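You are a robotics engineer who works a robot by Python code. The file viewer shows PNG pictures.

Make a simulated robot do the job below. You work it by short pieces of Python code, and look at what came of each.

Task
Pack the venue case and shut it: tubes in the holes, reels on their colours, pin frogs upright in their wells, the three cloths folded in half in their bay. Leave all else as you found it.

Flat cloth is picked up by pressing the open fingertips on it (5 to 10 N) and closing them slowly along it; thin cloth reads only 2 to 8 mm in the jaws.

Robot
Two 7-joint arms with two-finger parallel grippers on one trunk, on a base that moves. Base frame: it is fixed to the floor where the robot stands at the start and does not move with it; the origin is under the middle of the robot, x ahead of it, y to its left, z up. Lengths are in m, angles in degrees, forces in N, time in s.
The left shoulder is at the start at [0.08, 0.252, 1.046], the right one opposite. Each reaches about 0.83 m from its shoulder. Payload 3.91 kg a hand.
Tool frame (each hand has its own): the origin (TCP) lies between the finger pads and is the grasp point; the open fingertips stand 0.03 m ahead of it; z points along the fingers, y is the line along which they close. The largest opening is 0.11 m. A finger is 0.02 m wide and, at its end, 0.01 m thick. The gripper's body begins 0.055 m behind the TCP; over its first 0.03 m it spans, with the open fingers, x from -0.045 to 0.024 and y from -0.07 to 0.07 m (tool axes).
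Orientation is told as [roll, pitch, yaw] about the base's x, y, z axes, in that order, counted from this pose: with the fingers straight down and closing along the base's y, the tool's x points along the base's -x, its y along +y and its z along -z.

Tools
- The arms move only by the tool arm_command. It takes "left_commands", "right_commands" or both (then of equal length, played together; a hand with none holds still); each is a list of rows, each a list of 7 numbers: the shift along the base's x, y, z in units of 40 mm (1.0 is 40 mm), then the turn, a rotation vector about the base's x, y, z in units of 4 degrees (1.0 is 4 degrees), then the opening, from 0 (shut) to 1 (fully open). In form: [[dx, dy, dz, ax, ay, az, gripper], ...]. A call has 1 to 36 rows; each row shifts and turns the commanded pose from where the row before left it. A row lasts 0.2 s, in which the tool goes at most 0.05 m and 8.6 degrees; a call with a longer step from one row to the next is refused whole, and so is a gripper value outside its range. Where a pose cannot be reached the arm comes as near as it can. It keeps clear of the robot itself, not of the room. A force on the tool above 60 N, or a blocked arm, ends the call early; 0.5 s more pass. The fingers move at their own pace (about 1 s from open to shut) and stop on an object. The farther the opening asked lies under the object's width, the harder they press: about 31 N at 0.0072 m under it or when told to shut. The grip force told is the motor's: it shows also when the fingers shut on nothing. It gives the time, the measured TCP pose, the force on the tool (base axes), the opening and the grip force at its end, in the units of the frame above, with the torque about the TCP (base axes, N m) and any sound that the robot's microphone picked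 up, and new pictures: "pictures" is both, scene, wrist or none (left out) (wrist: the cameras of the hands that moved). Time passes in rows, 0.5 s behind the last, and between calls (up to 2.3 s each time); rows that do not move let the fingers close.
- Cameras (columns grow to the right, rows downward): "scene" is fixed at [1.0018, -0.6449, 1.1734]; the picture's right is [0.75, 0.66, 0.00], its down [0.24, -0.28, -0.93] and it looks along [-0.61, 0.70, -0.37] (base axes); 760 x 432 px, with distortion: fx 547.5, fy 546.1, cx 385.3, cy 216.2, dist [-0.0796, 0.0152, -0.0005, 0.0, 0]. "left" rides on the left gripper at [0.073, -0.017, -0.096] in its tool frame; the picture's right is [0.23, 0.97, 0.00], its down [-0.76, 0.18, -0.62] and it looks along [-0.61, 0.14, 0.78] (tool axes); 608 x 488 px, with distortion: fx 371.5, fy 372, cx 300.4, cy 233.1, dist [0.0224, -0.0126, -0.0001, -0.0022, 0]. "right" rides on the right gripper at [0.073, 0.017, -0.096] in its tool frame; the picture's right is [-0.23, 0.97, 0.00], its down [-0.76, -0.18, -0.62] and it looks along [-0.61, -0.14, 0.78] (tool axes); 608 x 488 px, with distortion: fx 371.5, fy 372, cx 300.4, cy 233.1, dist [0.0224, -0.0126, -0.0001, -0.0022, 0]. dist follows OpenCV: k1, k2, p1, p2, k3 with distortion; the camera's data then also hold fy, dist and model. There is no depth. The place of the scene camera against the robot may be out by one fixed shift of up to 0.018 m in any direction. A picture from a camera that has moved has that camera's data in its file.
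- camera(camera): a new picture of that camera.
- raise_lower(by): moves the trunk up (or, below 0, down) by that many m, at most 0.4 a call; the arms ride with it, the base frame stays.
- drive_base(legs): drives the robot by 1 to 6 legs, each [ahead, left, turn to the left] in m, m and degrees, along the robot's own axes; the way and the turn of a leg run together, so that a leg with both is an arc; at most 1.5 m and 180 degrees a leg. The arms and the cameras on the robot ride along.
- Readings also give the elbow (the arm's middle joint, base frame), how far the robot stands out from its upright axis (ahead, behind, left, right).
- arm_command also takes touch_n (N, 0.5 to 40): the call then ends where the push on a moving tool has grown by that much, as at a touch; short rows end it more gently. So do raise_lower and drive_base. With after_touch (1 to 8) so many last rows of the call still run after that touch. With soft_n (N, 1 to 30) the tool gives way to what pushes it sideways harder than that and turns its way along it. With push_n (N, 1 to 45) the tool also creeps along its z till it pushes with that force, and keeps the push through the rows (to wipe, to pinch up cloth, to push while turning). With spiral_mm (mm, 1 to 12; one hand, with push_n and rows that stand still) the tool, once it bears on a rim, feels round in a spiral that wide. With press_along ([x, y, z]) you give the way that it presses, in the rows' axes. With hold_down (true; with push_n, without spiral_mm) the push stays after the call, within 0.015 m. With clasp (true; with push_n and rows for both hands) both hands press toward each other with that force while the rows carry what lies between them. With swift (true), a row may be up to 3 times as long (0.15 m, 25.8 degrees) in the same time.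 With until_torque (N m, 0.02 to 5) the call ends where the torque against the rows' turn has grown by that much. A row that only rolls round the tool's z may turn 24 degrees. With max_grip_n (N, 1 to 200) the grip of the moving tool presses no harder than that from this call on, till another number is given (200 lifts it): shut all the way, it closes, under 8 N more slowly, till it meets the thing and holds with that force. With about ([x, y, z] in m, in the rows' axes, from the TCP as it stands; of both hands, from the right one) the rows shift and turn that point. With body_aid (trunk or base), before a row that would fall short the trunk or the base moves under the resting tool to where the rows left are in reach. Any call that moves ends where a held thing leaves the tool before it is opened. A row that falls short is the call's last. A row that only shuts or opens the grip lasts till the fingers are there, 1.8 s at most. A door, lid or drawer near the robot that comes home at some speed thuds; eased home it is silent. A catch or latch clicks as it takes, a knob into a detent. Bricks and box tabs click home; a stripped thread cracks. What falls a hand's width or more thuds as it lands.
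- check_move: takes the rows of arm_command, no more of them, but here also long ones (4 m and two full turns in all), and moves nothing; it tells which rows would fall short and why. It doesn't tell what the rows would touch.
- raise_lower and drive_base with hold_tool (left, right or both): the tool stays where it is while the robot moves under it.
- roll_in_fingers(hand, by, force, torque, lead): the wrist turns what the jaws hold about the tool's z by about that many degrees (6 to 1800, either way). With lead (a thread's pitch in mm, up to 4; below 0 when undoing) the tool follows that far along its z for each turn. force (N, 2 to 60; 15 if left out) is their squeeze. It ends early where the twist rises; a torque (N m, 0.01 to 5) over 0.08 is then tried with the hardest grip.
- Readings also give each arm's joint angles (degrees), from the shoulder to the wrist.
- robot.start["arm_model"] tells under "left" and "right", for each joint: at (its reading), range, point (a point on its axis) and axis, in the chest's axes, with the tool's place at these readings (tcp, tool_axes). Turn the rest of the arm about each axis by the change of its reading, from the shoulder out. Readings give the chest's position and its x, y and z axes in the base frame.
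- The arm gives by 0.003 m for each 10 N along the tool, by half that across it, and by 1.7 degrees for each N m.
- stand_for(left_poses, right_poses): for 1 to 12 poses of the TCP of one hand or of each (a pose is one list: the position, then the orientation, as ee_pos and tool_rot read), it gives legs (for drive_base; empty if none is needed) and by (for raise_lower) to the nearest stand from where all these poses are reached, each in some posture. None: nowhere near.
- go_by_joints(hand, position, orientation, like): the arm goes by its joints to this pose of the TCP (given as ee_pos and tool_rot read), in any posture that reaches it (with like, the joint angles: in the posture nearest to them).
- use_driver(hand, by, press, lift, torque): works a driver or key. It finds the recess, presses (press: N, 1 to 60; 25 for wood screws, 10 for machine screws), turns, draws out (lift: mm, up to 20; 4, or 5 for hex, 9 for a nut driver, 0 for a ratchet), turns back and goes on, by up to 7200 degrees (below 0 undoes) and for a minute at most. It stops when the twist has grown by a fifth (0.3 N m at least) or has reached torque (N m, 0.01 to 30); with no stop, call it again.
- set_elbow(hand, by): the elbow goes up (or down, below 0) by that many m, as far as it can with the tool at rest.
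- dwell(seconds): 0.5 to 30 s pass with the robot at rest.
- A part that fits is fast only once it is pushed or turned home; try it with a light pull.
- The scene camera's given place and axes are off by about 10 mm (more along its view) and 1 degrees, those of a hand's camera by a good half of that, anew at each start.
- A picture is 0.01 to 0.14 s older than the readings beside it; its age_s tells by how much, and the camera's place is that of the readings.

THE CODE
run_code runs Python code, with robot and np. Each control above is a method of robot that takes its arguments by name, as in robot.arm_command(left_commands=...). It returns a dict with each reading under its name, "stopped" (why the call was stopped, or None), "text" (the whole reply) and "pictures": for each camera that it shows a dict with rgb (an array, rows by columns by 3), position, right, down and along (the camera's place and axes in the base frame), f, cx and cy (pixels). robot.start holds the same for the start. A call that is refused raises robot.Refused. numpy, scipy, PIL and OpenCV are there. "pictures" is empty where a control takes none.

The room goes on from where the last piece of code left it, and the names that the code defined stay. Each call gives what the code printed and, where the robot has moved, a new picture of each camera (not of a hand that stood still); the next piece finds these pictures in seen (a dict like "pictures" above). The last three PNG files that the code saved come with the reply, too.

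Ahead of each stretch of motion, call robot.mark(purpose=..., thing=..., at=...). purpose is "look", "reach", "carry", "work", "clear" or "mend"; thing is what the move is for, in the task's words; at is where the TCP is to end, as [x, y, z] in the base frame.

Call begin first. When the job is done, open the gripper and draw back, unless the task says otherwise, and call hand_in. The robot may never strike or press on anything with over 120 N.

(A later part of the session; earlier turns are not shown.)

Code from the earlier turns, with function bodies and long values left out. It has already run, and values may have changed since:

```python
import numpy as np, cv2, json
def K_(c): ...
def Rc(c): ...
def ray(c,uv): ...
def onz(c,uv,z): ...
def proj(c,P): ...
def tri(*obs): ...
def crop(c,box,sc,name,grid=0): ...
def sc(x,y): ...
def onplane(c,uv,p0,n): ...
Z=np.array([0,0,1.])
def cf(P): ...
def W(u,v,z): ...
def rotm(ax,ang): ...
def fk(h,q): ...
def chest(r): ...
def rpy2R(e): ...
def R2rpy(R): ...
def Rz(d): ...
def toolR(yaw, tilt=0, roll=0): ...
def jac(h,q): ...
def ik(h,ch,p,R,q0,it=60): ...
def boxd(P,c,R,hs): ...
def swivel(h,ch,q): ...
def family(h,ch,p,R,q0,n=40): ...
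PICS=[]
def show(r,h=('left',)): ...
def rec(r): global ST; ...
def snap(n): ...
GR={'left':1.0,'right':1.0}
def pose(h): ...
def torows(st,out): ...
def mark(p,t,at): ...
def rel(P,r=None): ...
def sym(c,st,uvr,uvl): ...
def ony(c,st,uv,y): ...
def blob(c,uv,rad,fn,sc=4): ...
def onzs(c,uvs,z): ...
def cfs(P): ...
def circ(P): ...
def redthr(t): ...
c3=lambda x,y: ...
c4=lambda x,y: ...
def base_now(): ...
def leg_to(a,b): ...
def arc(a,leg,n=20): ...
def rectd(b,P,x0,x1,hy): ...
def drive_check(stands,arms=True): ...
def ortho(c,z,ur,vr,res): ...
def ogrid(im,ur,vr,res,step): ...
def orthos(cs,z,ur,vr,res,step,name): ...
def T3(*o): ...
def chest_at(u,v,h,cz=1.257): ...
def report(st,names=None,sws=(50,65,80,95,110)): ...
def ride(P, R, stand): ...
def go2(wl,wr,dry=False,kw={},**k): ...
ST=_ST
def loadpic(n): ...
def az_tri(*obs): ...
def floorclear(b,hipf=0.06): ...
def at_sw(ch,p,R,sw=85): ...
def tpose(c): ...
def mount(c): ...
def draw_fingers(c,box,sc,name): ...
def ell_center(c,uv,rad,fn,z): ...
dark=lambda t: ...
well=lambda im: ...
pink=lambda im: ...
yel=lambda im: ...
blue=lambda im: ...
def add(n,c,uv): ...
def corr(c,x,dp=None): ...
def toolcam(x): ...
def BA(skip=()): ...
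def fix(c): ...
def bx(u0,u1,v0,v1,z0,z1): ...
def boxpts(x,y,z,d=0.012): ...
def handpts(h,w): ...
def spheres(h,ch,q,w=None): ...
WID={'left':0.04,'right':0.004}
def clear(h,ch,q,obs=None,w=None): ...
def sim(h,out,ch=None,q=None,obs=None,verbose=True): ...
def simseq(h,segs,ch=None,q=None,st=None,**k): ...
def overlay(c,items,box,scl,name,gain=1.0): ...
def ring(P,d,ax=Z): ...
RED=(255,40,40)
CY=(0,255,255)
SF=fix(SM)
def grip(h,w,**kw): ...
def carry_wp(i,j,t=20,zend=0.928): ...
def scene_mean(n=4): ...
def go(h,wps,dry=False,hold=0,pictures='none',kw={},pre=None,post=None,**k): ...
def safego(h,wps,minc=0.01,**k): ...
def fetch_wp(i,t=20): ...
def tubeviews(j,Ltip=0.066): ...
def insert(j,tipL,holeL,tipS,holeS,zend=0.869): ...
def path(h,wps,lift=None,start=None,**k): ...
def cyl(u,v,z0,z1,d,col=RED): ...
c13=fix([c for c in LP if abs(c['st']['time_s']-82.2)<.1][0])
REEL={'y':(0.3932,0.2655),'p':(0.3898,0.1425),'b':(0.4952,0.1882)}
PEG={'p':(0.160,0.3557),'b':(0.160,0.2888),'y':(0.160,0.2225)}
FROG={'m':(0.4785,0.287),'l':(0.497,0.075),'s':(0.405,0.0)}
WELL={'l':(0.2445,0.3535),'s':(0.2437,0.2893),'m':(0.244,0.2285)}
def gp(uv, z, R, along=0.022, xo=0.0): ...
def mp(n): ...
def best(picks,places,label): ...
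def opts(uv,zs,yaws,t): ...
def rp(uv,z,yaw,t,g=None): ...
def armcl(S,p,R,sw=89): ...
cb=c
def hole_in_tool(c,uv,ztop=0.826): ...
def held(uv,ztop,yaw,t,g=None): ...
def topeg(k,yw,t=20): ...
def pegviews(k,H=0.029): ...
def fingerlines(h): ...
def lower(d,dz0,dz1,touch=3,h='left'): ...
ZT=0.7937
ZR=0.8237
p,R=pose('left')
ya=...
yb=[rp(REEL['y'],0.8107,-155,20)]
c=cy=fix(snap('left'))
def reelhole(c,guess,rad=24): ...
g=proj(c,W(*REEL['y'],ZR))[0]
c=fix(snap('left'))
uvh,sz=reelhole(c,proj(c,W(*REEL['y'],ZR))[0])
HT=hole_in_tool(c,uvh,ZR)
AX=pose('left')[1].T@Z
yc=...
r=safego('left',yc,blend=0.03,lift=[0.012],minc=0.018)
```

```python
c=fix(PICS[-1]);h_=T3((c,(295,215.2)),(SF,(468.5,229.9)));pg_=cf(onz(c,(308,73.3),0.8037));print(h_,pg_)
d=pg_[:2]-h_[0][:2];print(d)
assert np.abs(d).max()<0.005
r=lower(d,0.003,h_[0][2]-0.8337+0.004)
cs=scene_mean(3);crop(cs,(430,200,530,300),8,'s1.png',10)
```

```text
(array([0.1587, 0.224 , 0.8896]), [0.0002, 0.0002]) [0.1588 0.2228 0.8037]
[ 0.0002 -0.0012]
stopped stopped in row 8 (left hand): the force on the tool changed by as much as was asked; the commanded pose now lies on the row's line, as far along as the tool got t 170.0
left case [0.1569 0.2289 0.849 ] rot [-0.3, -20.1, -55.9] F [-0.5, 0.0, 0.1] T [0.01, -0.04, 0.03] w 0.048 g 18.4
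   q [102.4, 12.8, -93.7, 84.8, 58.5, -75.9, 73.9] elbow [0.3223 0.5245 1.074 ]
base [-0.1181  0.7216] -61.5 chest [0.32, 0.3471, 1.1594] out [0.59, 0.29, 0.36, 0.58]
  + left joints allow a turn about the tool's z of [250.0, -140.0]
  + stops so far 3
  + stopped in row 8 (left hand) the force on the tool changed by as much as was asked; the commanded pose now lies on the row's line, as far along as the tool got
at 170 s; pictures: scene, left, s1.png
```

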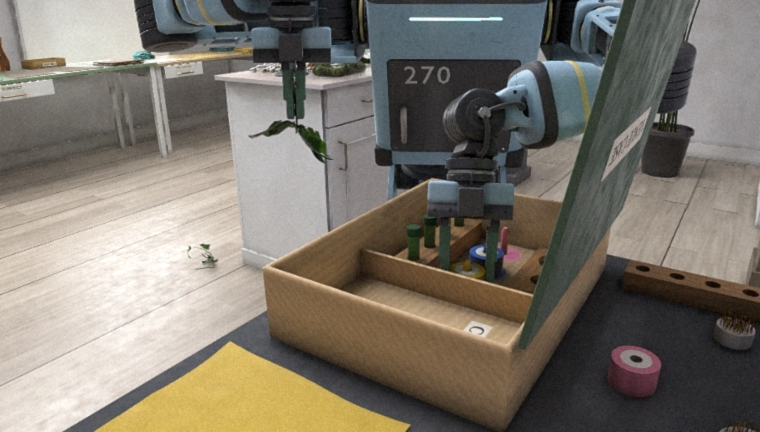

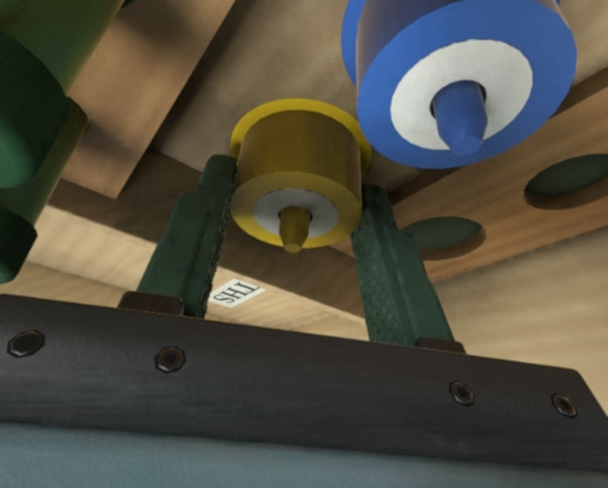

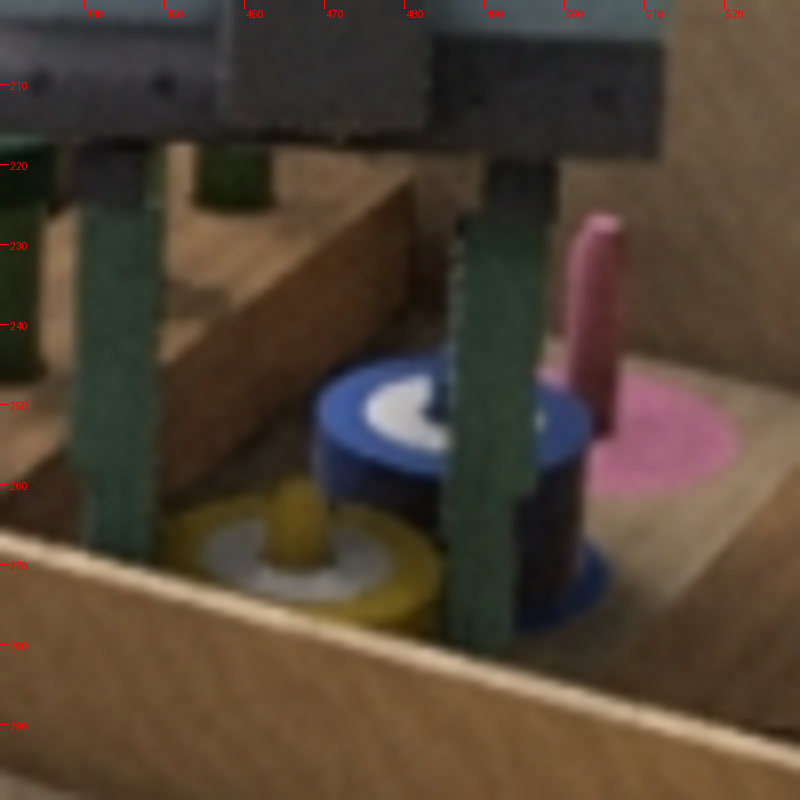

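```python
ZF=0.8127
REEL['p']=(0.389,0.1435)
cc=fix(PICS[[i for i,c in enumerate(PICS) if c['name']=='left' and abs(c['st']['time_s']-146.9)<.1][0]]) if any(c['name']=='left' and abs(c['st']['time_s']-146.9)<.1 for c in PICS) else None
print('fl',cf(onz(cb,(263,244.5),ZF)),'fs',cf(onz(cy,(590,281),ZF)),cf(onz(c13,(4,247),ZF)))
FROG['l']=(0.4975,0.078);FROG['s']=(0.405,0.0)
def P2(uv,zs,y,t): return [(gp(uv,z,toolR(y,t),0.03,0.002),toolR(y,t)) for z in zs]
JOB={'preel170':P2(REEL['p'],(.811,.86),-170,13),'preel140':P2(REEL['p'],(.811,.86),-140,13),'ppeg':P2(PEG['p'],(.821,.90),-90,13),'fm':P2(FROG['m'],(.803,.86),-85,25),
 'wm':P2(WELL['m'],(.813,.87),-45,25),'fl':P2(FROG['l'],(.803,.85),-95,25),'wl':P2(WELL['l'],(.813,.9),52,25),'ws':P2(WELL['s'],(.813,.9),-25,25),
 'fs150':P2(FROG['s'],(.803,.85),-150,25),'fs120':P2(FROG['s'],(.803,.85),-120,25),'fs120_30':P2(FROG['s'],(.803,.85),-120,30),'fs100_30':P2(FROG['s'],(.803,.85),-105,30)}
us=np.arange(0.06,0.35,0.03);vs=np.arange(0.90,0.55,-0.03)
for grp in(('preel170','preel140','ppeg','fm'),('wm','fl','wl','ws'),('fs150','fs120','fs120_30','fs100_30')):
    print('     '+' | '.join('%-40s'%n for n in grp));print('     '+' | '.join(''.join('%4.0f'%(100*u) for u in us) for n in grp))
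    M=[mp(n) for n in grp]
    for i,v in enumerate(vs): print('%.2f '%v+' | '.join(m[i] for m in M))
```

```text
fl [0.4988 0.0723 0.8127] fs [0.4144 0.02   0.8127] [ 0.4049 -0.0126  0.8127]
     preel170                                 | preel140                                 | ppeg                                     | fm                                      
        6   9  12  15  18  21  24  27  30  33 |    6   9  12  15  18  21  24  27  30  33 |    6   9  12  15  18  21  24  27  30  33 |    6   9  12  15  18  21  24  27  30  33
0.90    .   .   .   .   .   .   .   .   .   . |    .   .   .   .   .   .   .   .   .   . |   90  83  75  67  60  54  48  43  39  35 |    .   .   .  68  67  54  30   6 -16 -36
0.87    .   .   .   .   .   .   .   .   .   . |    .   .   .   .   .   .   .   .   .   . |   84  75  66  58  51  44  38  31  25  20 |    .   .  67  69  57  35  11 -12 -33 -56
0.84    .   .   .   .   .   .   .   .   .   . |    .   .   .   .   .   .   .   .   .   . |   77  67  58  50  42  34  25  17  10   5 |    .  63  72  61  45  20  -4 -26 -50 -73
0.81    .   .   .   .   .   .   .   .   .   . |    .   .   .   .   .   .   .   .   .   . |   71  61  51  42  33  22  12   4  -4 -10 |   59  68  68  56  33   8 -15 -39 -64 -87
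0.78    .   .   .   .   .   .   .   .   .   . |    .   .   .   .   .   .   .   .  33  33 |   65  54  44  34  22  10  -0  -9 -17 -23 |   63  72  63  50  24  -1 -24 -50 -75 -99
0.75    .   .   .   .   .   .   .   .  43  41 |    .   .   .   .   .  21  31  33  33  21 |   60  49  38  24  11  -2 -13 -22 -30 -35 |   66  71  60  43  17  -7 -31 -58 -85-109
0.72    .   .   .   .   .  13  40  43  29  10 |    .   .   .   9  24  32  33  33  15  -6 |   56  44  30  15   0 -13 -25 -34 -38 -39 |   67  69  58  39  13 -12 -37 -65 -92-118
0.69    .   .   .  -8  19  42  43  25   5 -16 |    . -23   9  23  32  33  33  14  -8 -29 |   53  39  23   6 -10 -25 -35 -39 -39 -37 |   68  69  57  37  12 -14 -40 -69 -97-124
0.66    . -25  -8  17  41  43  27   6 -16 -38 |  -27   5  19  30  33  33  18  -5 -27 -48 |   50  36  16  -3 -21 -35 -40 -39 -37 -35 |   68  69  58  38  12 -14 -41 -71-100-128
0.63  -32 -13  10  33  43  33  11 -12 -35 -56 |   -5  14  26  33  33  26   3 -21 -44 -65 |   49  32  10 -11 -31 -41 -39 -36 -37 -40 |   68  70  59  41  15 -11 -39 -70-101-130
0.60  -19  -0  23  36  43  20  -2 -27 -50 -72 |    6  20  30  33  33  15 -10 -35 -57 -79 |    .   .   .   .   .   .   . -39 -45 -42 |   66  71  62  47  21  -6 -33 -66 -98-130
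0.57  -12  10  23  34  34  10 -15 -40 -63 -85 |   12  24  32  33  30   5 -21 -46 -69 -91 |    .   .   .   .   .   .   .   .   . -43 |   65  72  65  54  29   2 -25 -58 -92-126
     wm                                       | fl                                       | wl                                       | ws                                      
        6   9  12  15  18  21  24  27  30  33 |    6   9  12  15  18  21  24  27  30  33 |    6   9  12  15  18  21  24  27  30  33 |    6   9  12  15  18  21  24  27  30  33
0.90    .  71  62  54  46  39  33  29   .   . |    .   .   .   .   .   .   .   .   .   . |    .   .   .   .   .   .   .   .   .   . |   77  69  62  55  48  42  36  31  28  26
0.87   61  52  42  32  24  16  10   5   2  -0 |    .   .   .   .   .   .   .   .   .   . |   61  52  40  31  22  14   8   3   0  -2 |   65  57  49  40  31  24  17  12   8   5
0.84   47  35  25  15   7  -1  -7 -12 -16 -18 |    .   .   .   .   .   .   .   .   .   . |   44  32  22  12   4  -4 -10 -15 -18 -21 |   55  46  35  25  17   9   2  -4  -8 -12
0.81   33  22  11   2  -7 -14 -19 -24 -27 -31 |    .   .   .   .   .   .   .   .   .   . |   29  18   7  -2 -10 -17 -22 -27 -31 -35 |   45  34  23  13   4  -4 -11 -16 -20 -23
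0.78   22  10  -0 -10 -17 -23 -28 -34 -36 -39 |    .   .   .   .   .   .   .   .   .   . |   17   6  -4 -13 -21 -27 -32 -37 -41 -44 |   36  23  12   2  -8 -15 -21 -25 -33 -38
0.75   12   1 -10 -18 -25 -31 -36 -40 -43 -46 |    .   .   .   .   .   .   .   .   .   7 |    8  -4 -14 -22 -29 -35 -41 -45 -48 -51 |   27  14   2  -8 -17 -23 -31 -37 -34 -35
0.72    4  -8 -18 -25 -32 -38 -42 -46 -49 -51 |    .   .   .   .   .   .  34  21  -1 -24 |   -1 -12 -21 -29 -36 -42 -47 -52 -55 -57 |   19   6  -6 -17 -24 -34 -36 -35 -37 -38
0.69   -3 -15 -24 -31 -38 -43 -48 -51 -53 -55 |    .   .   .   .  13  34  21  -1 -25 -47 |   -8 -18 -28 -36 -43 -49 -53 -57 -58 -56 |   12  -2 -14 -23 -34 -35 -36 -39 -40 -41
0.66   -9 -20 -29 -37 -43 -48 -52 -55 -57 -58 |    .   .   .  11  36  24   5 -20 -43 -64 |  -13 -24 -33 -41 -48 -54 -58 -56 -55 -56 |    6  -8 -20 -30 -35 -37 -40 -41 -42 -42
0.63  -14 -24 -34 -41 -48 -52 -56 -58 -59 -58 |    .   .   1  37  29  15 -10 -34 -57 -80 |  -18 -29 -38 -46 -53 -58 -56 -56 -57 -58 |    2 -14 -25 -37 -37 -40 -42 -42 -42 -42
0.60  -17 -28 -38 -46 -52 -56 -59 -58 -57 -58 |    . -14  23  34  23   3 -22 -46 -69 -94 |  -21 -33 -42 -51 -57 -56 -56 -58 -59 -59 |   -2 -18 -30 -35 -40 -42 -43 -43 -42 -40
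0.57  -20 -31 -41 -49 -55 -59 -57 -57 -57 -58 |  -32   5  27  31  19  -6 -31 -55 -80-105 |  -24 -36 -46 -54 -57 -56 -58 -59 -59 -58 |   -5 -22 -36 -38 -42 -44 -43 -42 -39 -37
     fs150                                    | fs120                                    | fs120_30                                 | fs100_30                                
        6   9  12  15  18  21  24  27  30  33 |    6   9  12  15  18  21  24  27  30  33 |    6   9  12  15  18  21  24  27  30  33 |    6   9  12  15  18  21  24  27  30  33
0.90    .   .   .   .   .   .   .   .   .   . |    .   .   .   .   .   .   .   .   .   . |    .   .   .   .   .   .   .   .   .   . |    .   .   .   .   .   .   .   .   .   .
0.87    .   .   .   .   .   .   .   .   .   . |    .   .   .   .   .   .   .   .   .   . |    .   .   .   .   .   .   .   .   .   . |    .   .   .   .   .   .   .   .   .   .
0.84    .   .   .   .   .   .   .   .   .   . |    .   .   .   .   .   .   .   .   .   . |    .   .   .   .   .   .   .   .   .   . |    .   .   .   .   .   .   .   .   .   .
0.81    .   .   .   .   .   .   .   .   .   . |    .   .   .   .   .   .   .   .   .   . |    .   .   .   .   .   .   .   .   .   . |    .   .   .   .   .   .   .   .   .   .
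0.78    .   .   .   .   .   .   .   .   .   . |    .   .   .   .   .   .   .   .   .   . |    .   .   .   .   .   .   .   .   .   . |    .   .   .   .   .   .   .   .   .   .
0.75    .   .   .   .   .   .   .   .   .   . |    .   .   .   .   .   .   .   .   .   . |    .   .   .   .   .   .   .   .   .   . |    .   .   .   .   .   .   .   .   .   .
0.72    .   .   .   .   .   .   .   .   .   . |    .   .   .   .   .   .   .   .   .   . |    .   .   .   .   .   .   .   .   .   . |    .   .   .   .   .   .   .   .   .   .
0.69    .   .   .   .   .   .   .   .   .   . |    .   .   .   .   .   .   .   .   .   . |    .   .   .   .   .   .   .   .   .  39 |    .   .   .   .   .   .   .  14  38  33
0.66    .   .   .   .   .   .   .   .   .   . |    .   .   .   .   .   .   .  10  34  21 |    .   .   .   .   .   .   1  31  25   4 |    .   .   .   . -35  -4  20  42  24   5
0.63    .   .   .   .   .   .   .   .  12  15 |    .   .   .   . -48 -15   9  29  13  -7 |    .   .   .   . -29   2  23  22  -0 -20 |    .   . -59 -28  -8  16  31  21   1 -20
0.60    .   .   .   .   .   . -19  10   7 -15 |    .   .   . -51 -18  -3  18  12  -9 -30 |    .   . -53 -35  -5  10  24   1 -19 -42 |    . -60 -31 -16   7  18  24   3 -20 -41
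0.57    .   .   .   . -53 -27  -7   6 -17 -38 |    . -60 -56 -28 -17   3  14  -6 -28 -50 |    . -59 -45 -17  -5  14   7 -15 -38 -60 |  -57 -41 -27  -5   3  19   9 -14 -37 -59
at 170 s; pictures: none, as the robot has not moved
```

```python
p,R=pose('left')
pa=[(p+Z*0.065,R),(W(0.20,0.40,0.95),toolR(-68,18)),(W(0.33,0.495,0.95),toolR(-100,16)),(W(0.435,0.43,0.935),toolR(-135,13),0.6),(W(0.432,0.34,0.91),toolR(-145,13))]
PP=(-0.085,0.745,-99)
def holdsim(h,stand,pz,q,n=12):
    a=base_now();A=arc(a,leg_to(a,stand),n);ms=[]
    for x in A:
        ch=chest_at(*x,ST['chest position'][2]);q,ok=ik(h,ch,pz[0],pz[1],q);ms.append(clear(h,ch,q))
    print('hold',ok,np.min(ms,0).round(3),q.round(),np.min([floorclear(x) for x in A],axis=0).round(3));return q
WID['left']=0.066
q,st=simseq('left',[pa],blend=0.03);q=holdsim('left',PP,st,q)
pb=[(W(0.425,0.20,0.90),toolR(-147,13)),rp(REEL['p'],0.846,-147,13)];pc_=[rp(REEL['p'],0.811,-147,13)]
q,st=simseq('left',[pb,pc_],ch=chest_at(*PP,1.1594),q=q,st=st,blend=0.03)
```

```text
sim ok True lid,case,tab,wall,other [0.023 0.024 0.041 0.055 0.013 0.184] at [ 0  5  0 16  0  0] of 20 q [108.  46. -88.  75.  97. -78. -56.] sw 90
hold True [0.054 0.09  0.055 0.028 0.134 0.385] [102. 105. -92. 106.  99. -69. -48.] [0.298 0.298 0.194]
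sim ok True lid,case,tab,wall,other [0.023 0.058 0.047 0.03  0.068 0.394] at [6 6 6 0 6 0] of 7 q [102.  69. -91.  66. 102. -70. -54.] sw 82
sim ok True lid,case,tab,wall,other [0.025 0.042 0.012 0.087 0.068 0.398] at [0 2 2 0 2 2] of 3 q [ 98.  68. -92.  64. 103. -66. -56.] sw 79
at 170 s; pictures: none, as the robot has not moved
```

```python
mark('reach','reels',pc_[0][0])
r=safego('left',pa,pre=0.058,blend=0.03,lift=[0.012],minc=0.012)
r=rec(robot.drive_base(legs=[leg_to(base_now(),PP)],hold_tool='left'));show(r,('left',))
pb=[(W(0.425,0.20,0.90),toolR(-150,13)),rp(REEL['p'],0.846,-150,13)]
ok,m=go('left',pb,dry=True,blend=0.03)
```

```text
sim ok True lid,case,tab,wall,other [0.022 0.025 0.032 0.055 0.01  0.176] at [ 1  6  0 17  0  0] of 21 q [108.  46. -88.  75.  97. -78. -56.] sw 90
22 rows every row is in reach
Traceback (most recent call last):
  File "code91", line 3, in <module>
    r=safego('left',pa,pre=0.058,blend=0.03,lift=[0.012],minc=0.012)
  File "code60", line 14, in safego
    if not ok or m.min()<minc: raise RuntimeError('not clear %s'%m)
                               ^^^^^^^^^^^^^^^^^^^^^^^^^^^^^^^^^^^^
RuntimeError: not clear [0.0225 0.0248 0.0322 0.0555 0.0101 0.1761]
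at 170 s; pictures: scene
```

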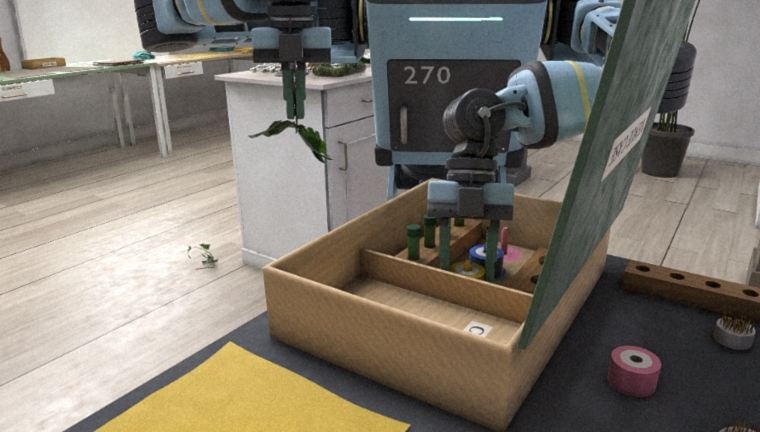

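```python
r=go('left',pa,pre=0.058,blend=0.03,lift=[0.012])
r=rec(robot.drive_base(legs=[leg_to(base_now(),PP)],hold_tool='left'));show(r,('left',))
pb=[(W(0.425,0.20,0.90),toolR(-150,13)),rp(REEL['p'],0.846,-150,13)]
ok,m=go('left',pb,dry=True,blend=0.03)
```

```text
stopped None t 175.1
left case [0.4315 0.3398 0.91  ] rot [0.3, -13.2, -136.4] F [-0.3, 0.1, -0.2] T [-0.03, -0.03, 0.02] w 0.065 g 0.1
   q [107.4, 46.2, -86.5, 75.7, 95.9, -78.5, -55.5] elbow [0.4415 0.6726 1.1167]
base [-0.1181  0.7217] -61.5 chest [0.3201, 0.3471, 1.1594] out [0.66, 0.29, 0.54, 0.58]
  + left joints allow a turn about the tool's z of [110.0, -230.0]
  + stops so far 3
stopped None t 180.9
left case [0.4311 0.3387 0.9104] rot [0.3, -13.1, -136.7] F [-0.3, -0.1, 0.0] T [-0.01, -0.04, 0.01] w 0.065 g 0.0
   q [104.0, 108.0, -91.9, 108.2, 99.3, -67.7, -48.9] elbow [0.4848 0.664  1.1651]
base [-0.0877  0.7417] -99.2 chest [0.3231, 0.3673, 1.1603] out [0.47, 0.28, 0.67, 0.58]
  + stops so far 3
sim ok True lid,case,tab,wall,other [0.026 0.053 0.047 0.034 0.062 0.386] at [6 6 6 0 6 0] of 7 q [104.  72. -91.  70. 102. -70. -57.] sw 82
7 rows every row is in reach
at 181 s; pictures: scene, right, left
```

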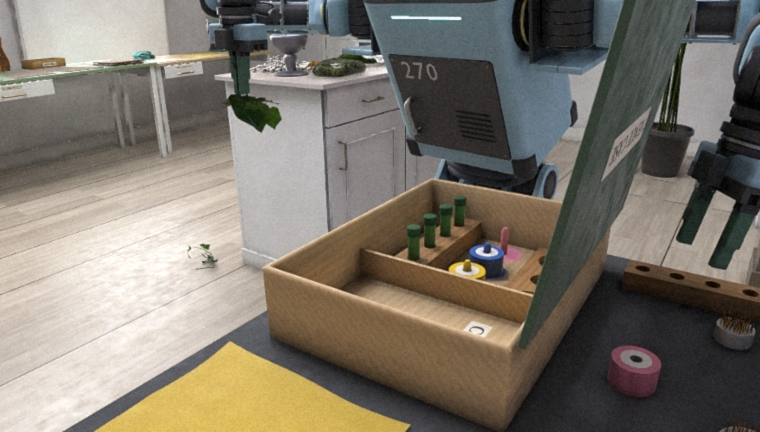

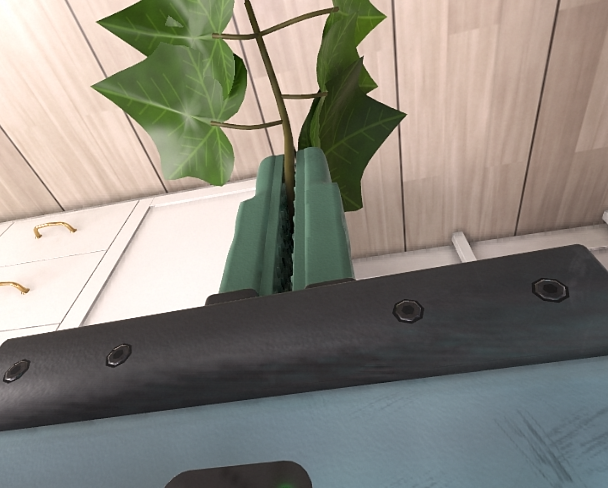

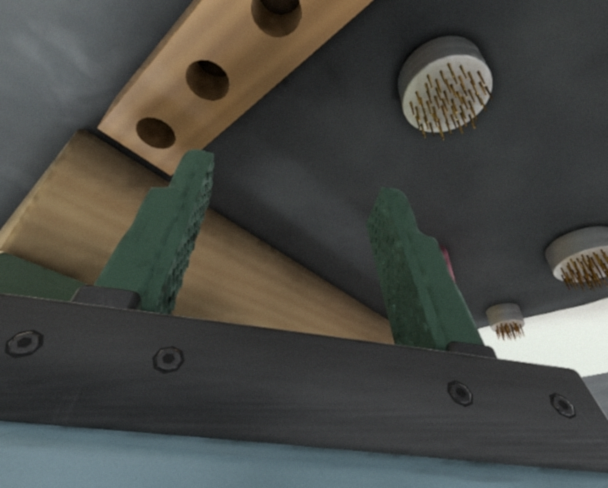

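```python
cm=fix(snap('left'))
r=go('left',pb,blend=0.03)
c=cp_=fix(snap('left'))
g=proj(c,W(*REEL['p'],ZR))[0];uvh,sz=reelhole(c,g);print(g,uvh,sz,cf(onz(c,uvh,ZR)),T3((c,uvh),(SF,(635.7,358.4))))
overlay(c,cyl(*REEL['p'],ZT,ZR,.0495)+cyl(*FROG['s'],ZT,ZF,.029),(150,20,608,300),3,'l0.png',1.4)
overlay(cm,cyl(*FROG['m'],ZT,ZF,.041),(370,20,520,150),7,'l1.png',1.4)
```

```text
stopped None t 182.8
left case [0.3934 0.1459 0.8755] rot [0.1, -12.9, -141.2] F [-0.1, 0.2, 0.2] T [-0.04, -0.01, 0.01] w 0.065 g 0.1
   q [104.6, 72.4, -91.3, 70.2, 101.8, -70.3, -55.9] elbow [0.4354 0.4692 1.125 ]
base [-0.0877  0.7417] -99.2 chest [0.3237, 0.3664, 1.1588] out [0.56, 0.29, 0.66, 0.58]
  + left joints allow a turn about the tool's z of [110.0, -230.0]
  + stops so far 3
[301.1016 151.7949] [298.97   149.5119] [23.1238 29.7416] [0.3893 0.145  0.8237] (array([0.3895, 0.1455, 0.8247]), [0.0003, 0.0003])
at 183 s; pictures: scene, left, l0.png, l1.png
```

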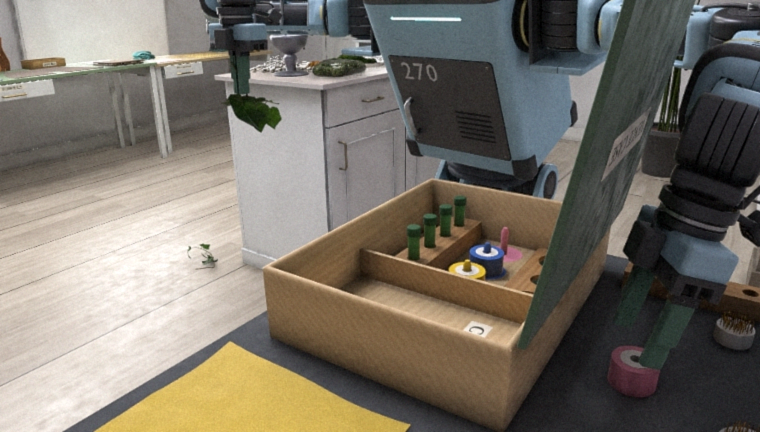

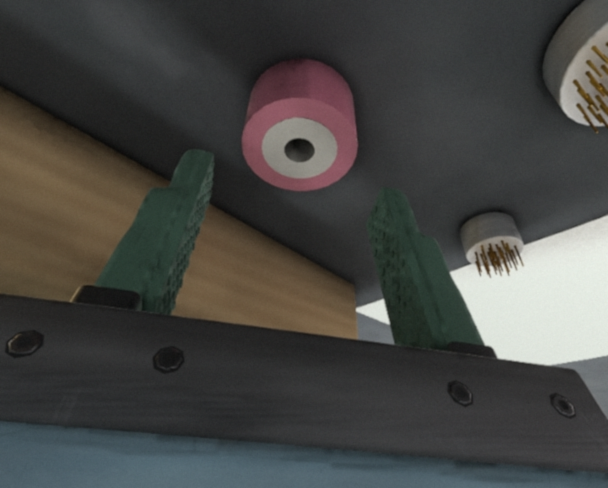

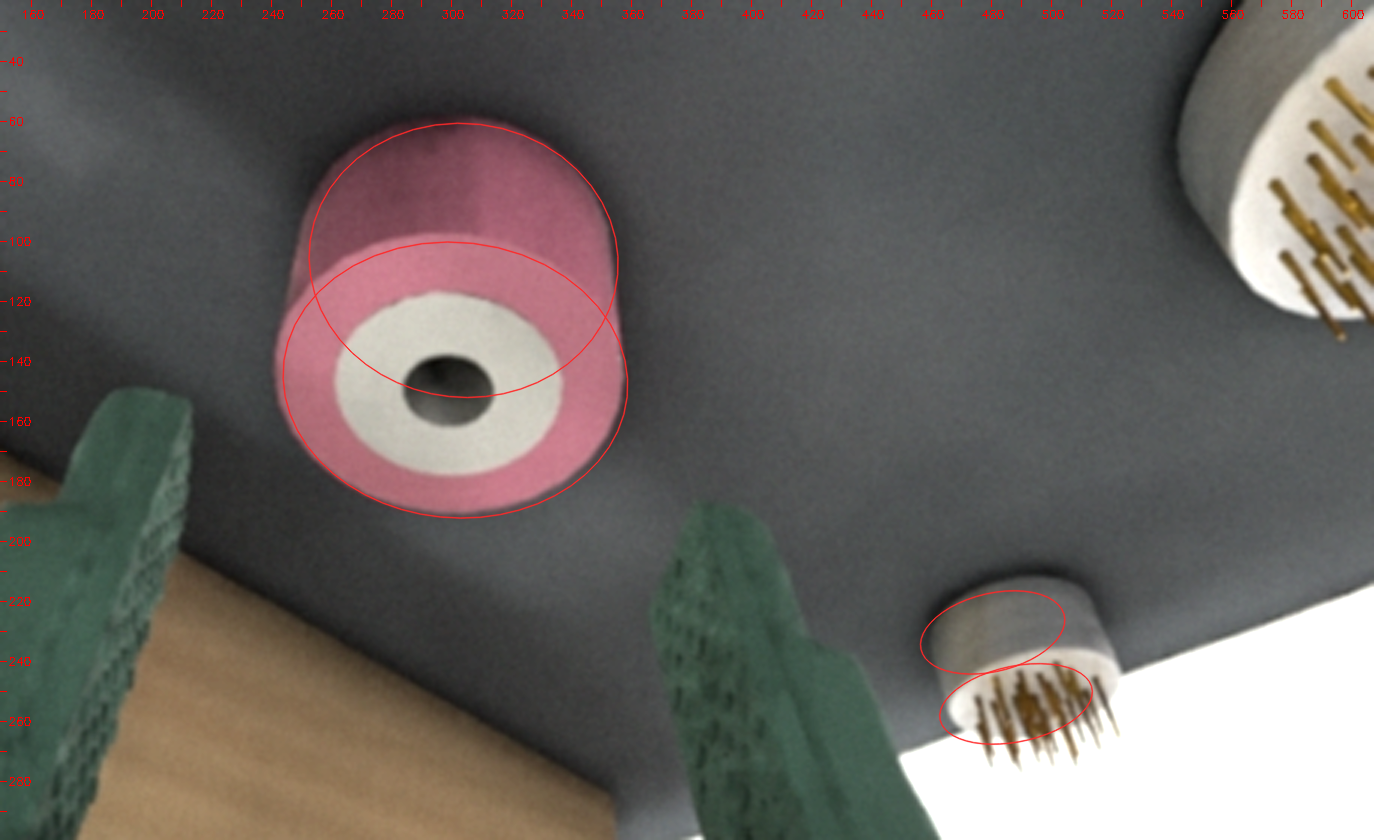

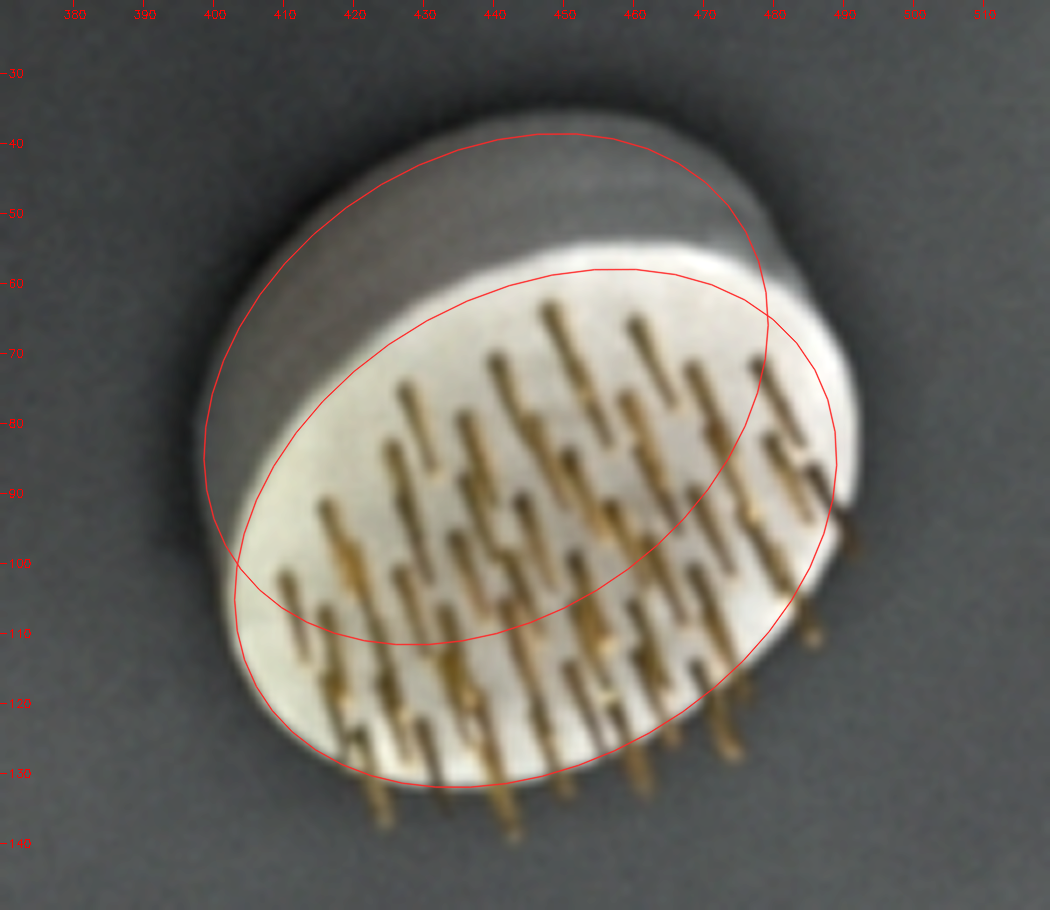

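```python
import inspect
print(base_now(), cf(pose('left')[0]), cf(pose('right')[0]), GR, REEL)
```

```text
[ -0.0877   0.7417 -99.2   ] [0.3934 0.1459 0.8755] [-0.3977  0.3632  1.0396] {'left': 0.6, 'right': 0.0} {'y': (0.3922, 0.267), 'p': (0.389, 0.1435), 'b': (np.float64(0.4962560543480886), np.float64(0.18986660170854225))}
at 183 s; pictures: none, as the robot has not moved
```

```python
print(HT,AX)
REEL['p']=(0.3893,0.145)
w=rp(REEL['p'],0.811,-150,13);print(cf(w[0]))
```

```text
[-0.0031 -0.0003  0.0186] [-0.3355  0.0033 -0.9421]
[0.3935 0.1474 0.8407]
at 183 s; pictures: none, as the robot has not moved
```

```python
mark('reach','pink reel',w[0]);r=go('left',[w],vmax=0.02,post=0.043)
c=fix(snap('left'));g=proj(c,W(*REEL['p'],ZR))[0];print(g)
try:
    uv,ax=reelhole(c,g);print(uv,ax,cf(onz(c,uv,ZR)))
    HT=hole_in_tool(c,uv,ZR);AX=pose('left')[1].T@Z;print(HT,AX)
except Exception as e: print(e)
p,R=pose('left');top=p+R@HT
overlay(c,[(ring(top,0.012),RED),(ring(top,0.049),RED)],(190,0,430,270),4,'l0.png',1.2)
```

```text
stopped None t 184.4
left case [0.3934 0.1469 0.8404] rot [0.1, -13.0, -141.7] F [0.5, -0.5, 0.7] T [0.03, 0.01, 0.0] w 0.048 g 15.2
   q [100.1, 70.9, -91.4, 68.0, 102.8, -66.1, -58.1] elbow [0.4317 0.4648 1.113 ]
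base [-0.0877  0.7417] -99.2 chest [0.3236, 0.3664, 1.1588] out [0.56, 0.29, 0.66, 0.58]
  + left joints allow a turn about the tool's z of [110.0, -230.0]
  + stops so far 3
[296.5431 211.4119]
[295.8604 212.4751] [22.5752 33.8985] [0.3887 0.1448 0.8237]
[-0.0013 -0.0006  0.0174] [-0.225   0.0017 -0.9744]
at 184 s; pictures: scene, left, l0.png
```

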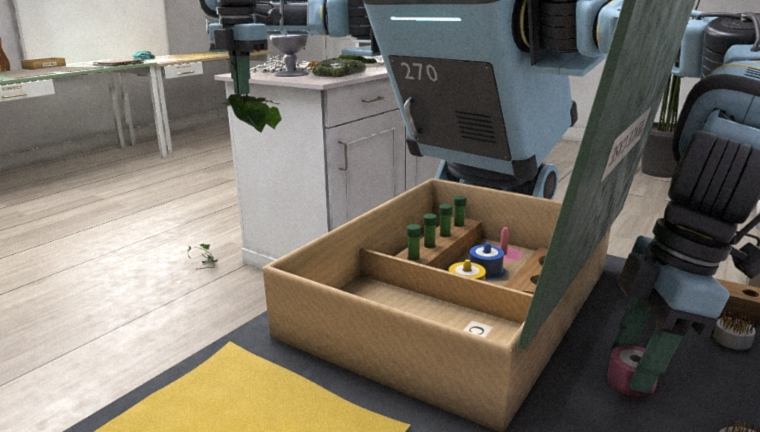

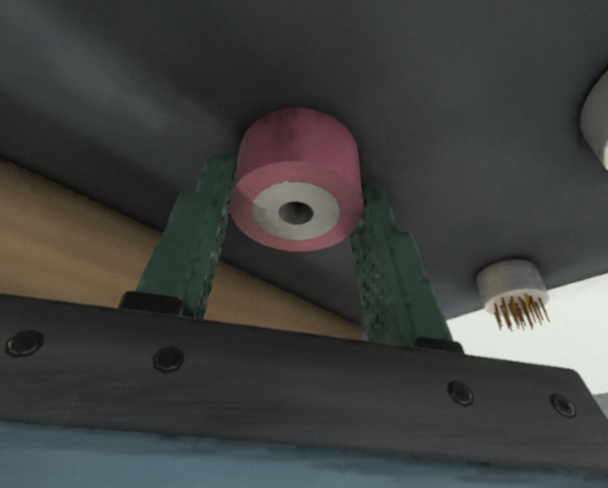

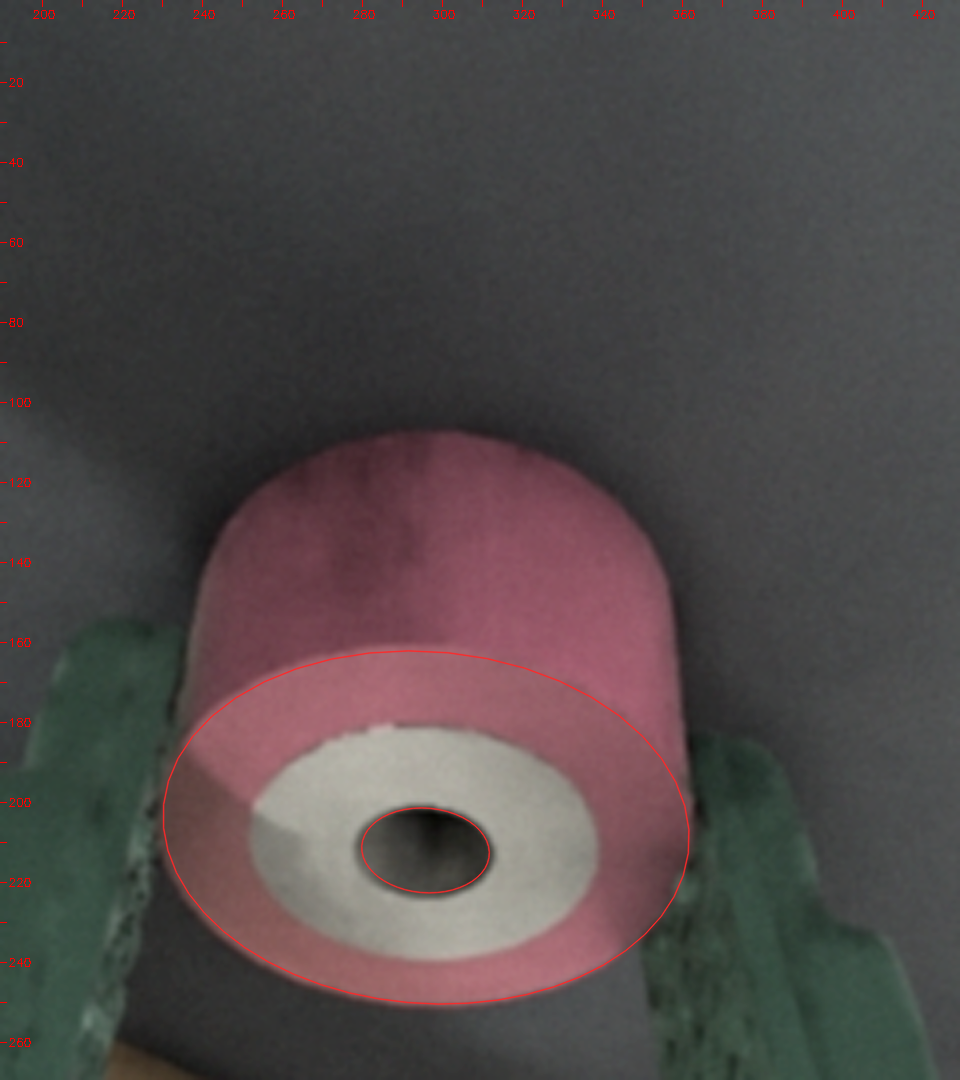

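```python
wp=[(W(0.405,0.17,0.895),toolR(-148,14)),(W(0.432,0.34,0.92),toolR(-115,16))]
go('left',wp,dry=True,lift=[0.015],blend=0.02)
q,st=simseq('left',[wp],blend=0.02)
Q3=(-0.105,0.733,-48)
q2=holdsim('left',Q3,st,q)
ch=chest_at(*Q3,ST['chest position'][2])
def topink(yw,t): return [(W(0.425,0.43,0.955),toolR(-88,16)),(W(0.34,0.495,0.962),toolR(-76,t+4)),(W(0.21,0.43,0.965),toolR(yw+3,t)),held((PEG['p'][0]+0.002,PEG['p'][1]+0.005),0.94,yw,t),held(PEG['p'],0.886,yw,t)]
simseq('left',[topink(-90,13),[held(PEG['p'],0.8337,-90,13)]],ch=ch,q=q2,st=st,blend=0.03)
drive_check([Q3])
```

```text
sim ok True lid,case,tab,wall,other [0.03  0.051 0.027 0.036 0.069 0.392] at [0 0 0 6 0 0] of 9 q [104. 112. -91. 114.  94. -62. -16.] sw 80
9 rows every row is in reach
sim ok True lid,case,tab,wall,other [0.031 0.056 0.031 0.036 0.072 0.393] at [5 0 0 5 0 0] of 8 q [104. 112. -91. 114.  94. -62. -16.] sw 80
hold True [0.032 0.081 0.064 0.027 0.134 0.384] [107.  21. -88.  57.  94. -74. -32.] [0.301 0.305 0.18 ]
sim ok True lid,case,tab,wall,other [0.02  0.021 0.069 0.073 0.034 0.153] at [ 2 15  0  0 15 15] of 16 q [108.  10. -96.  97.  75. -75.  47.] sw 89
sim ok True lid,case,tab,wall,other [0.067 0.009 0.022 0.175 0.019 0.12 ] at [2 2 2 0 2 2] of 3 q [104.   9. -99.  94.  70. -71.  47.] sw 89
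[ 0.004 -0.02  51.2  ] ivy,leg,edge [0.301 0.305 0.18 ]  left [ 0.032  0.045 -0.001 -0.149  0.062  0.391] right [0.276 0.12  0.212 0.529 0.14  0.281]
at 184 s; pictures: scene
```

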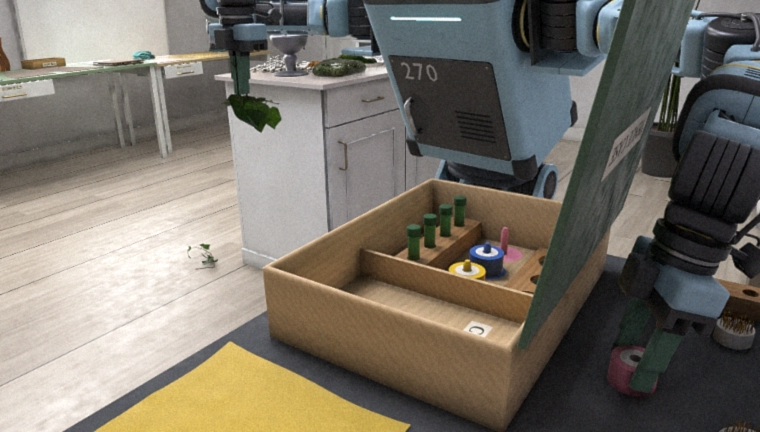

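```python
mark('carry','pink reel',wp[-1][0]);r=go('left',wp,lift=[0.015],blend=0.02)
if not r['stopped']:
    r=rec(robot.drive_base(legs=[[float(x) for x in leg_to(base_now(),Q3)]],hold_tool='left'));show(r,('left',))
    print(base_now())
    go('left',topink(-90,13),dry=True,blend=0.03)
```

```text
stopped None t 186.6
left case [0.4317 0.341  0.9206] rot [0.0, -16.0, -106.6] F [0.0, -0.3, -0.4] T [0.04, 0.0, 0.0] w 0.0478 g 18.3
   q [103.5, 112.2, -91.1, 114.2, 93.5, -61.7, -15.5] elbow [0.4822 0.6876 1.172 ]
base [-0.0877  0.7417] -99.2 chest [0.3235, 0.3669, 1.1605] out [0.47, 0.28, 0.66, 0.58]
  + left joints allow a turn about the tool's z of [150.0, -180.0]
  + stops so far 3
stopped None t 194.4
left case [0.4343 0.3453 0.9199] rot [-0.1, -16.3, -106.0] F [0.1, -0.1, -0.3] T [0.01, 0.01, -0.01] w 0.0478 g 17.7
   q [108.1, 23.3, -85.3, 63.0, 91.1, -74.2, -28.8] elbow [0.41   0.6986 1.1139]
base [-0.1051  0.7342] -47.2 chest [0.3401, 0.371, 1.16] out [0.71, 0.28, 0.43, 0.58]
  + stops so far 3
[ -0.1051   0.7342 -47.2   ]
sim ok True lid,case,tab,wall,other [0.022 0.021 0.069 0.071 0.034 0.153] at [ 2 14  0  0 14 14] of 15 q [109.  10. -94.  99.  73. -78.  48.] sw 92
15 rows every row is in reach
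at 194 s; pictures: scene, right, left
```

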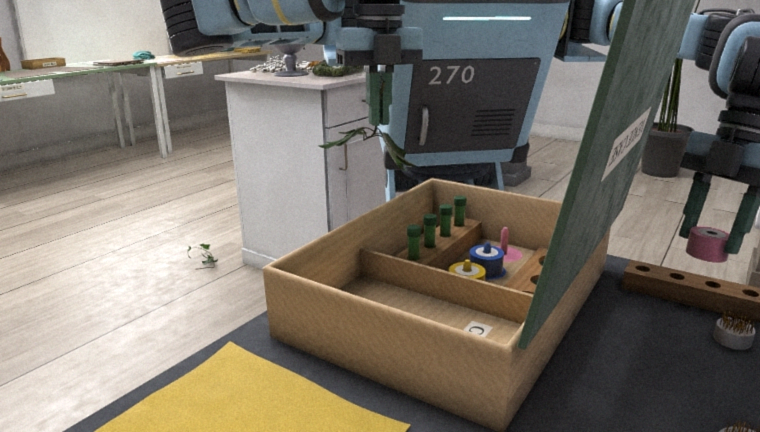

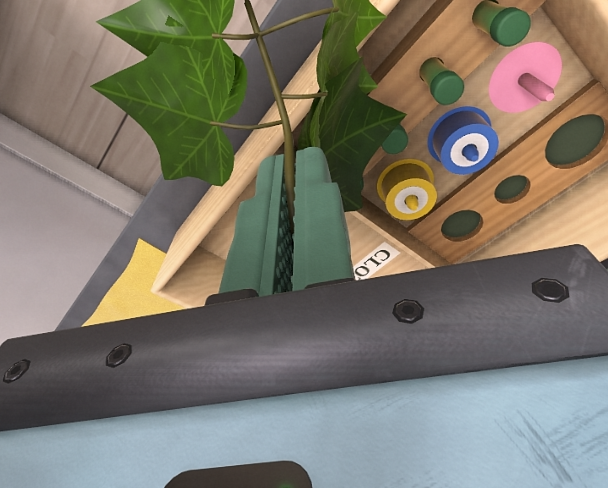

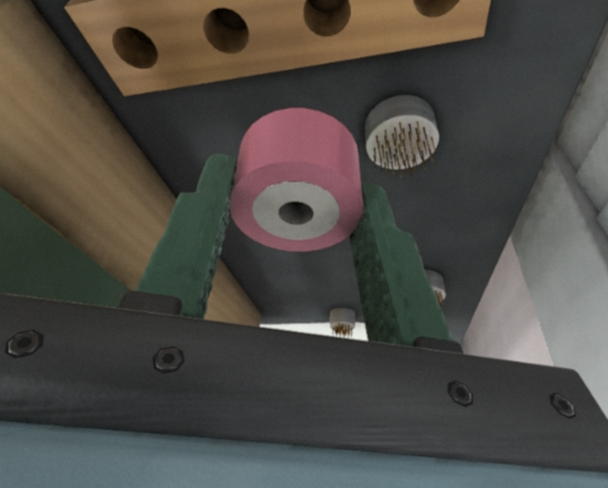

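```python
cR0=snap('right');cL0=snap('left')
print(cf(pose('right')[0]))
ch=chest(ST);SR=spheres('right',ch,np.array(ST['right_joint angles']),0.02)
q=np.array(ST['left_joint angles']);_,out=path('left',topink(-90,13)+[held(PEG['p'],0.8337,-90,13)],blend=0.03)
for p,R,g in out:
    q,ok=ik('left',ch,p,R,q);S=spheres('left',ch,q,0.05)
    d=np.linalg.norm(S[:,None,:3]-SR[None,:,:3],axis=2)-S[:,3][:,None]-SR[:,3][None]
    print(cf(p).round(3),d.min().round(3),(np.linalg.norm(S[:,:3]-pose('right')[0],axis=1)-S[:,3]).min().round(3))
```

```text
[-0.0006  0.2557  1.0394]
[0.433 0.357 0.925] 0.324 0.387
[0.431 0.378 0.933] 0.322 0.386
[0.428 0.399 0.942] 0.321 0.387
[0.425 0.42  0.951] 0.32 0.389
[0.408 0.442 0.956] 0.311 0.381
[0.379 0.465 0.959] 0.295 0.365
[0.349 0.484 0.961] 0.28 0.349
[0.316 0.483 0.963] 0.255 0.323
[0.283 0.466 0.963] 0.22 0.287
[0.249 0.449 0.964] 0.187 0.252
[0.217 0.431 0.964] 0.154 0.217
[0.191 0.404 0.962] 0.12 0.182
[0.171 0.377 0.954] 0.09 0.15
[0.162 0.364 0.929] 0.086 0.139
[0.161 0.361 0.892] 0.1 0.143
[0.161 0.361 0.864] 0.105 0.152
[0.161 0.361 0.85 ] 0.11 0.158
at 194 s; pictures: none, as the robot has not moved
```

```python
wp=topink(-90,13);mark('carry','pink reel',wp[-1][0]);r=safego('left',wp,blend=0.03)
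pegviews('p')
```

```text
sim ok True lid,case,tab,wall,other [0.022 0.021 0.069 0.071 0.034 0.153] at [ 2 14  0  0 14 14] of 15 q [109.  10. -94.  99.  73. -78.  48.] sw 92
15 rows every row is in reach
stopped None t 197.8
left case [0.1608 0.3608 0.9025] rot [-0.2, -13.0, -81.5] F [0.3, -0.1, -0.2] T [0.0, 0.04, 0.0] w 0.0478 g 18.2
   q [108.1, 9.8, -93.0, 98.7, 72.9, -77.9, 47.9] elbow [0.3642 0.6353 1.1081]
base [-0.1051  0.7342] -47.2 chest [0.3402, 0.3712, 1.1603] out [0.51, 0.28, 0.33, 0.58]
  + left joints allow a turn about the tool's z of [220.0, -150.0]
  + stops so far 3
reel axis at peg tip [0.1599 0.3556 0.847 ] peg (0.16, 0.3557) axis [0.005  0.0008 1.    ]
at 198 s; pictures: scene, left, l0.png, s1.png
```

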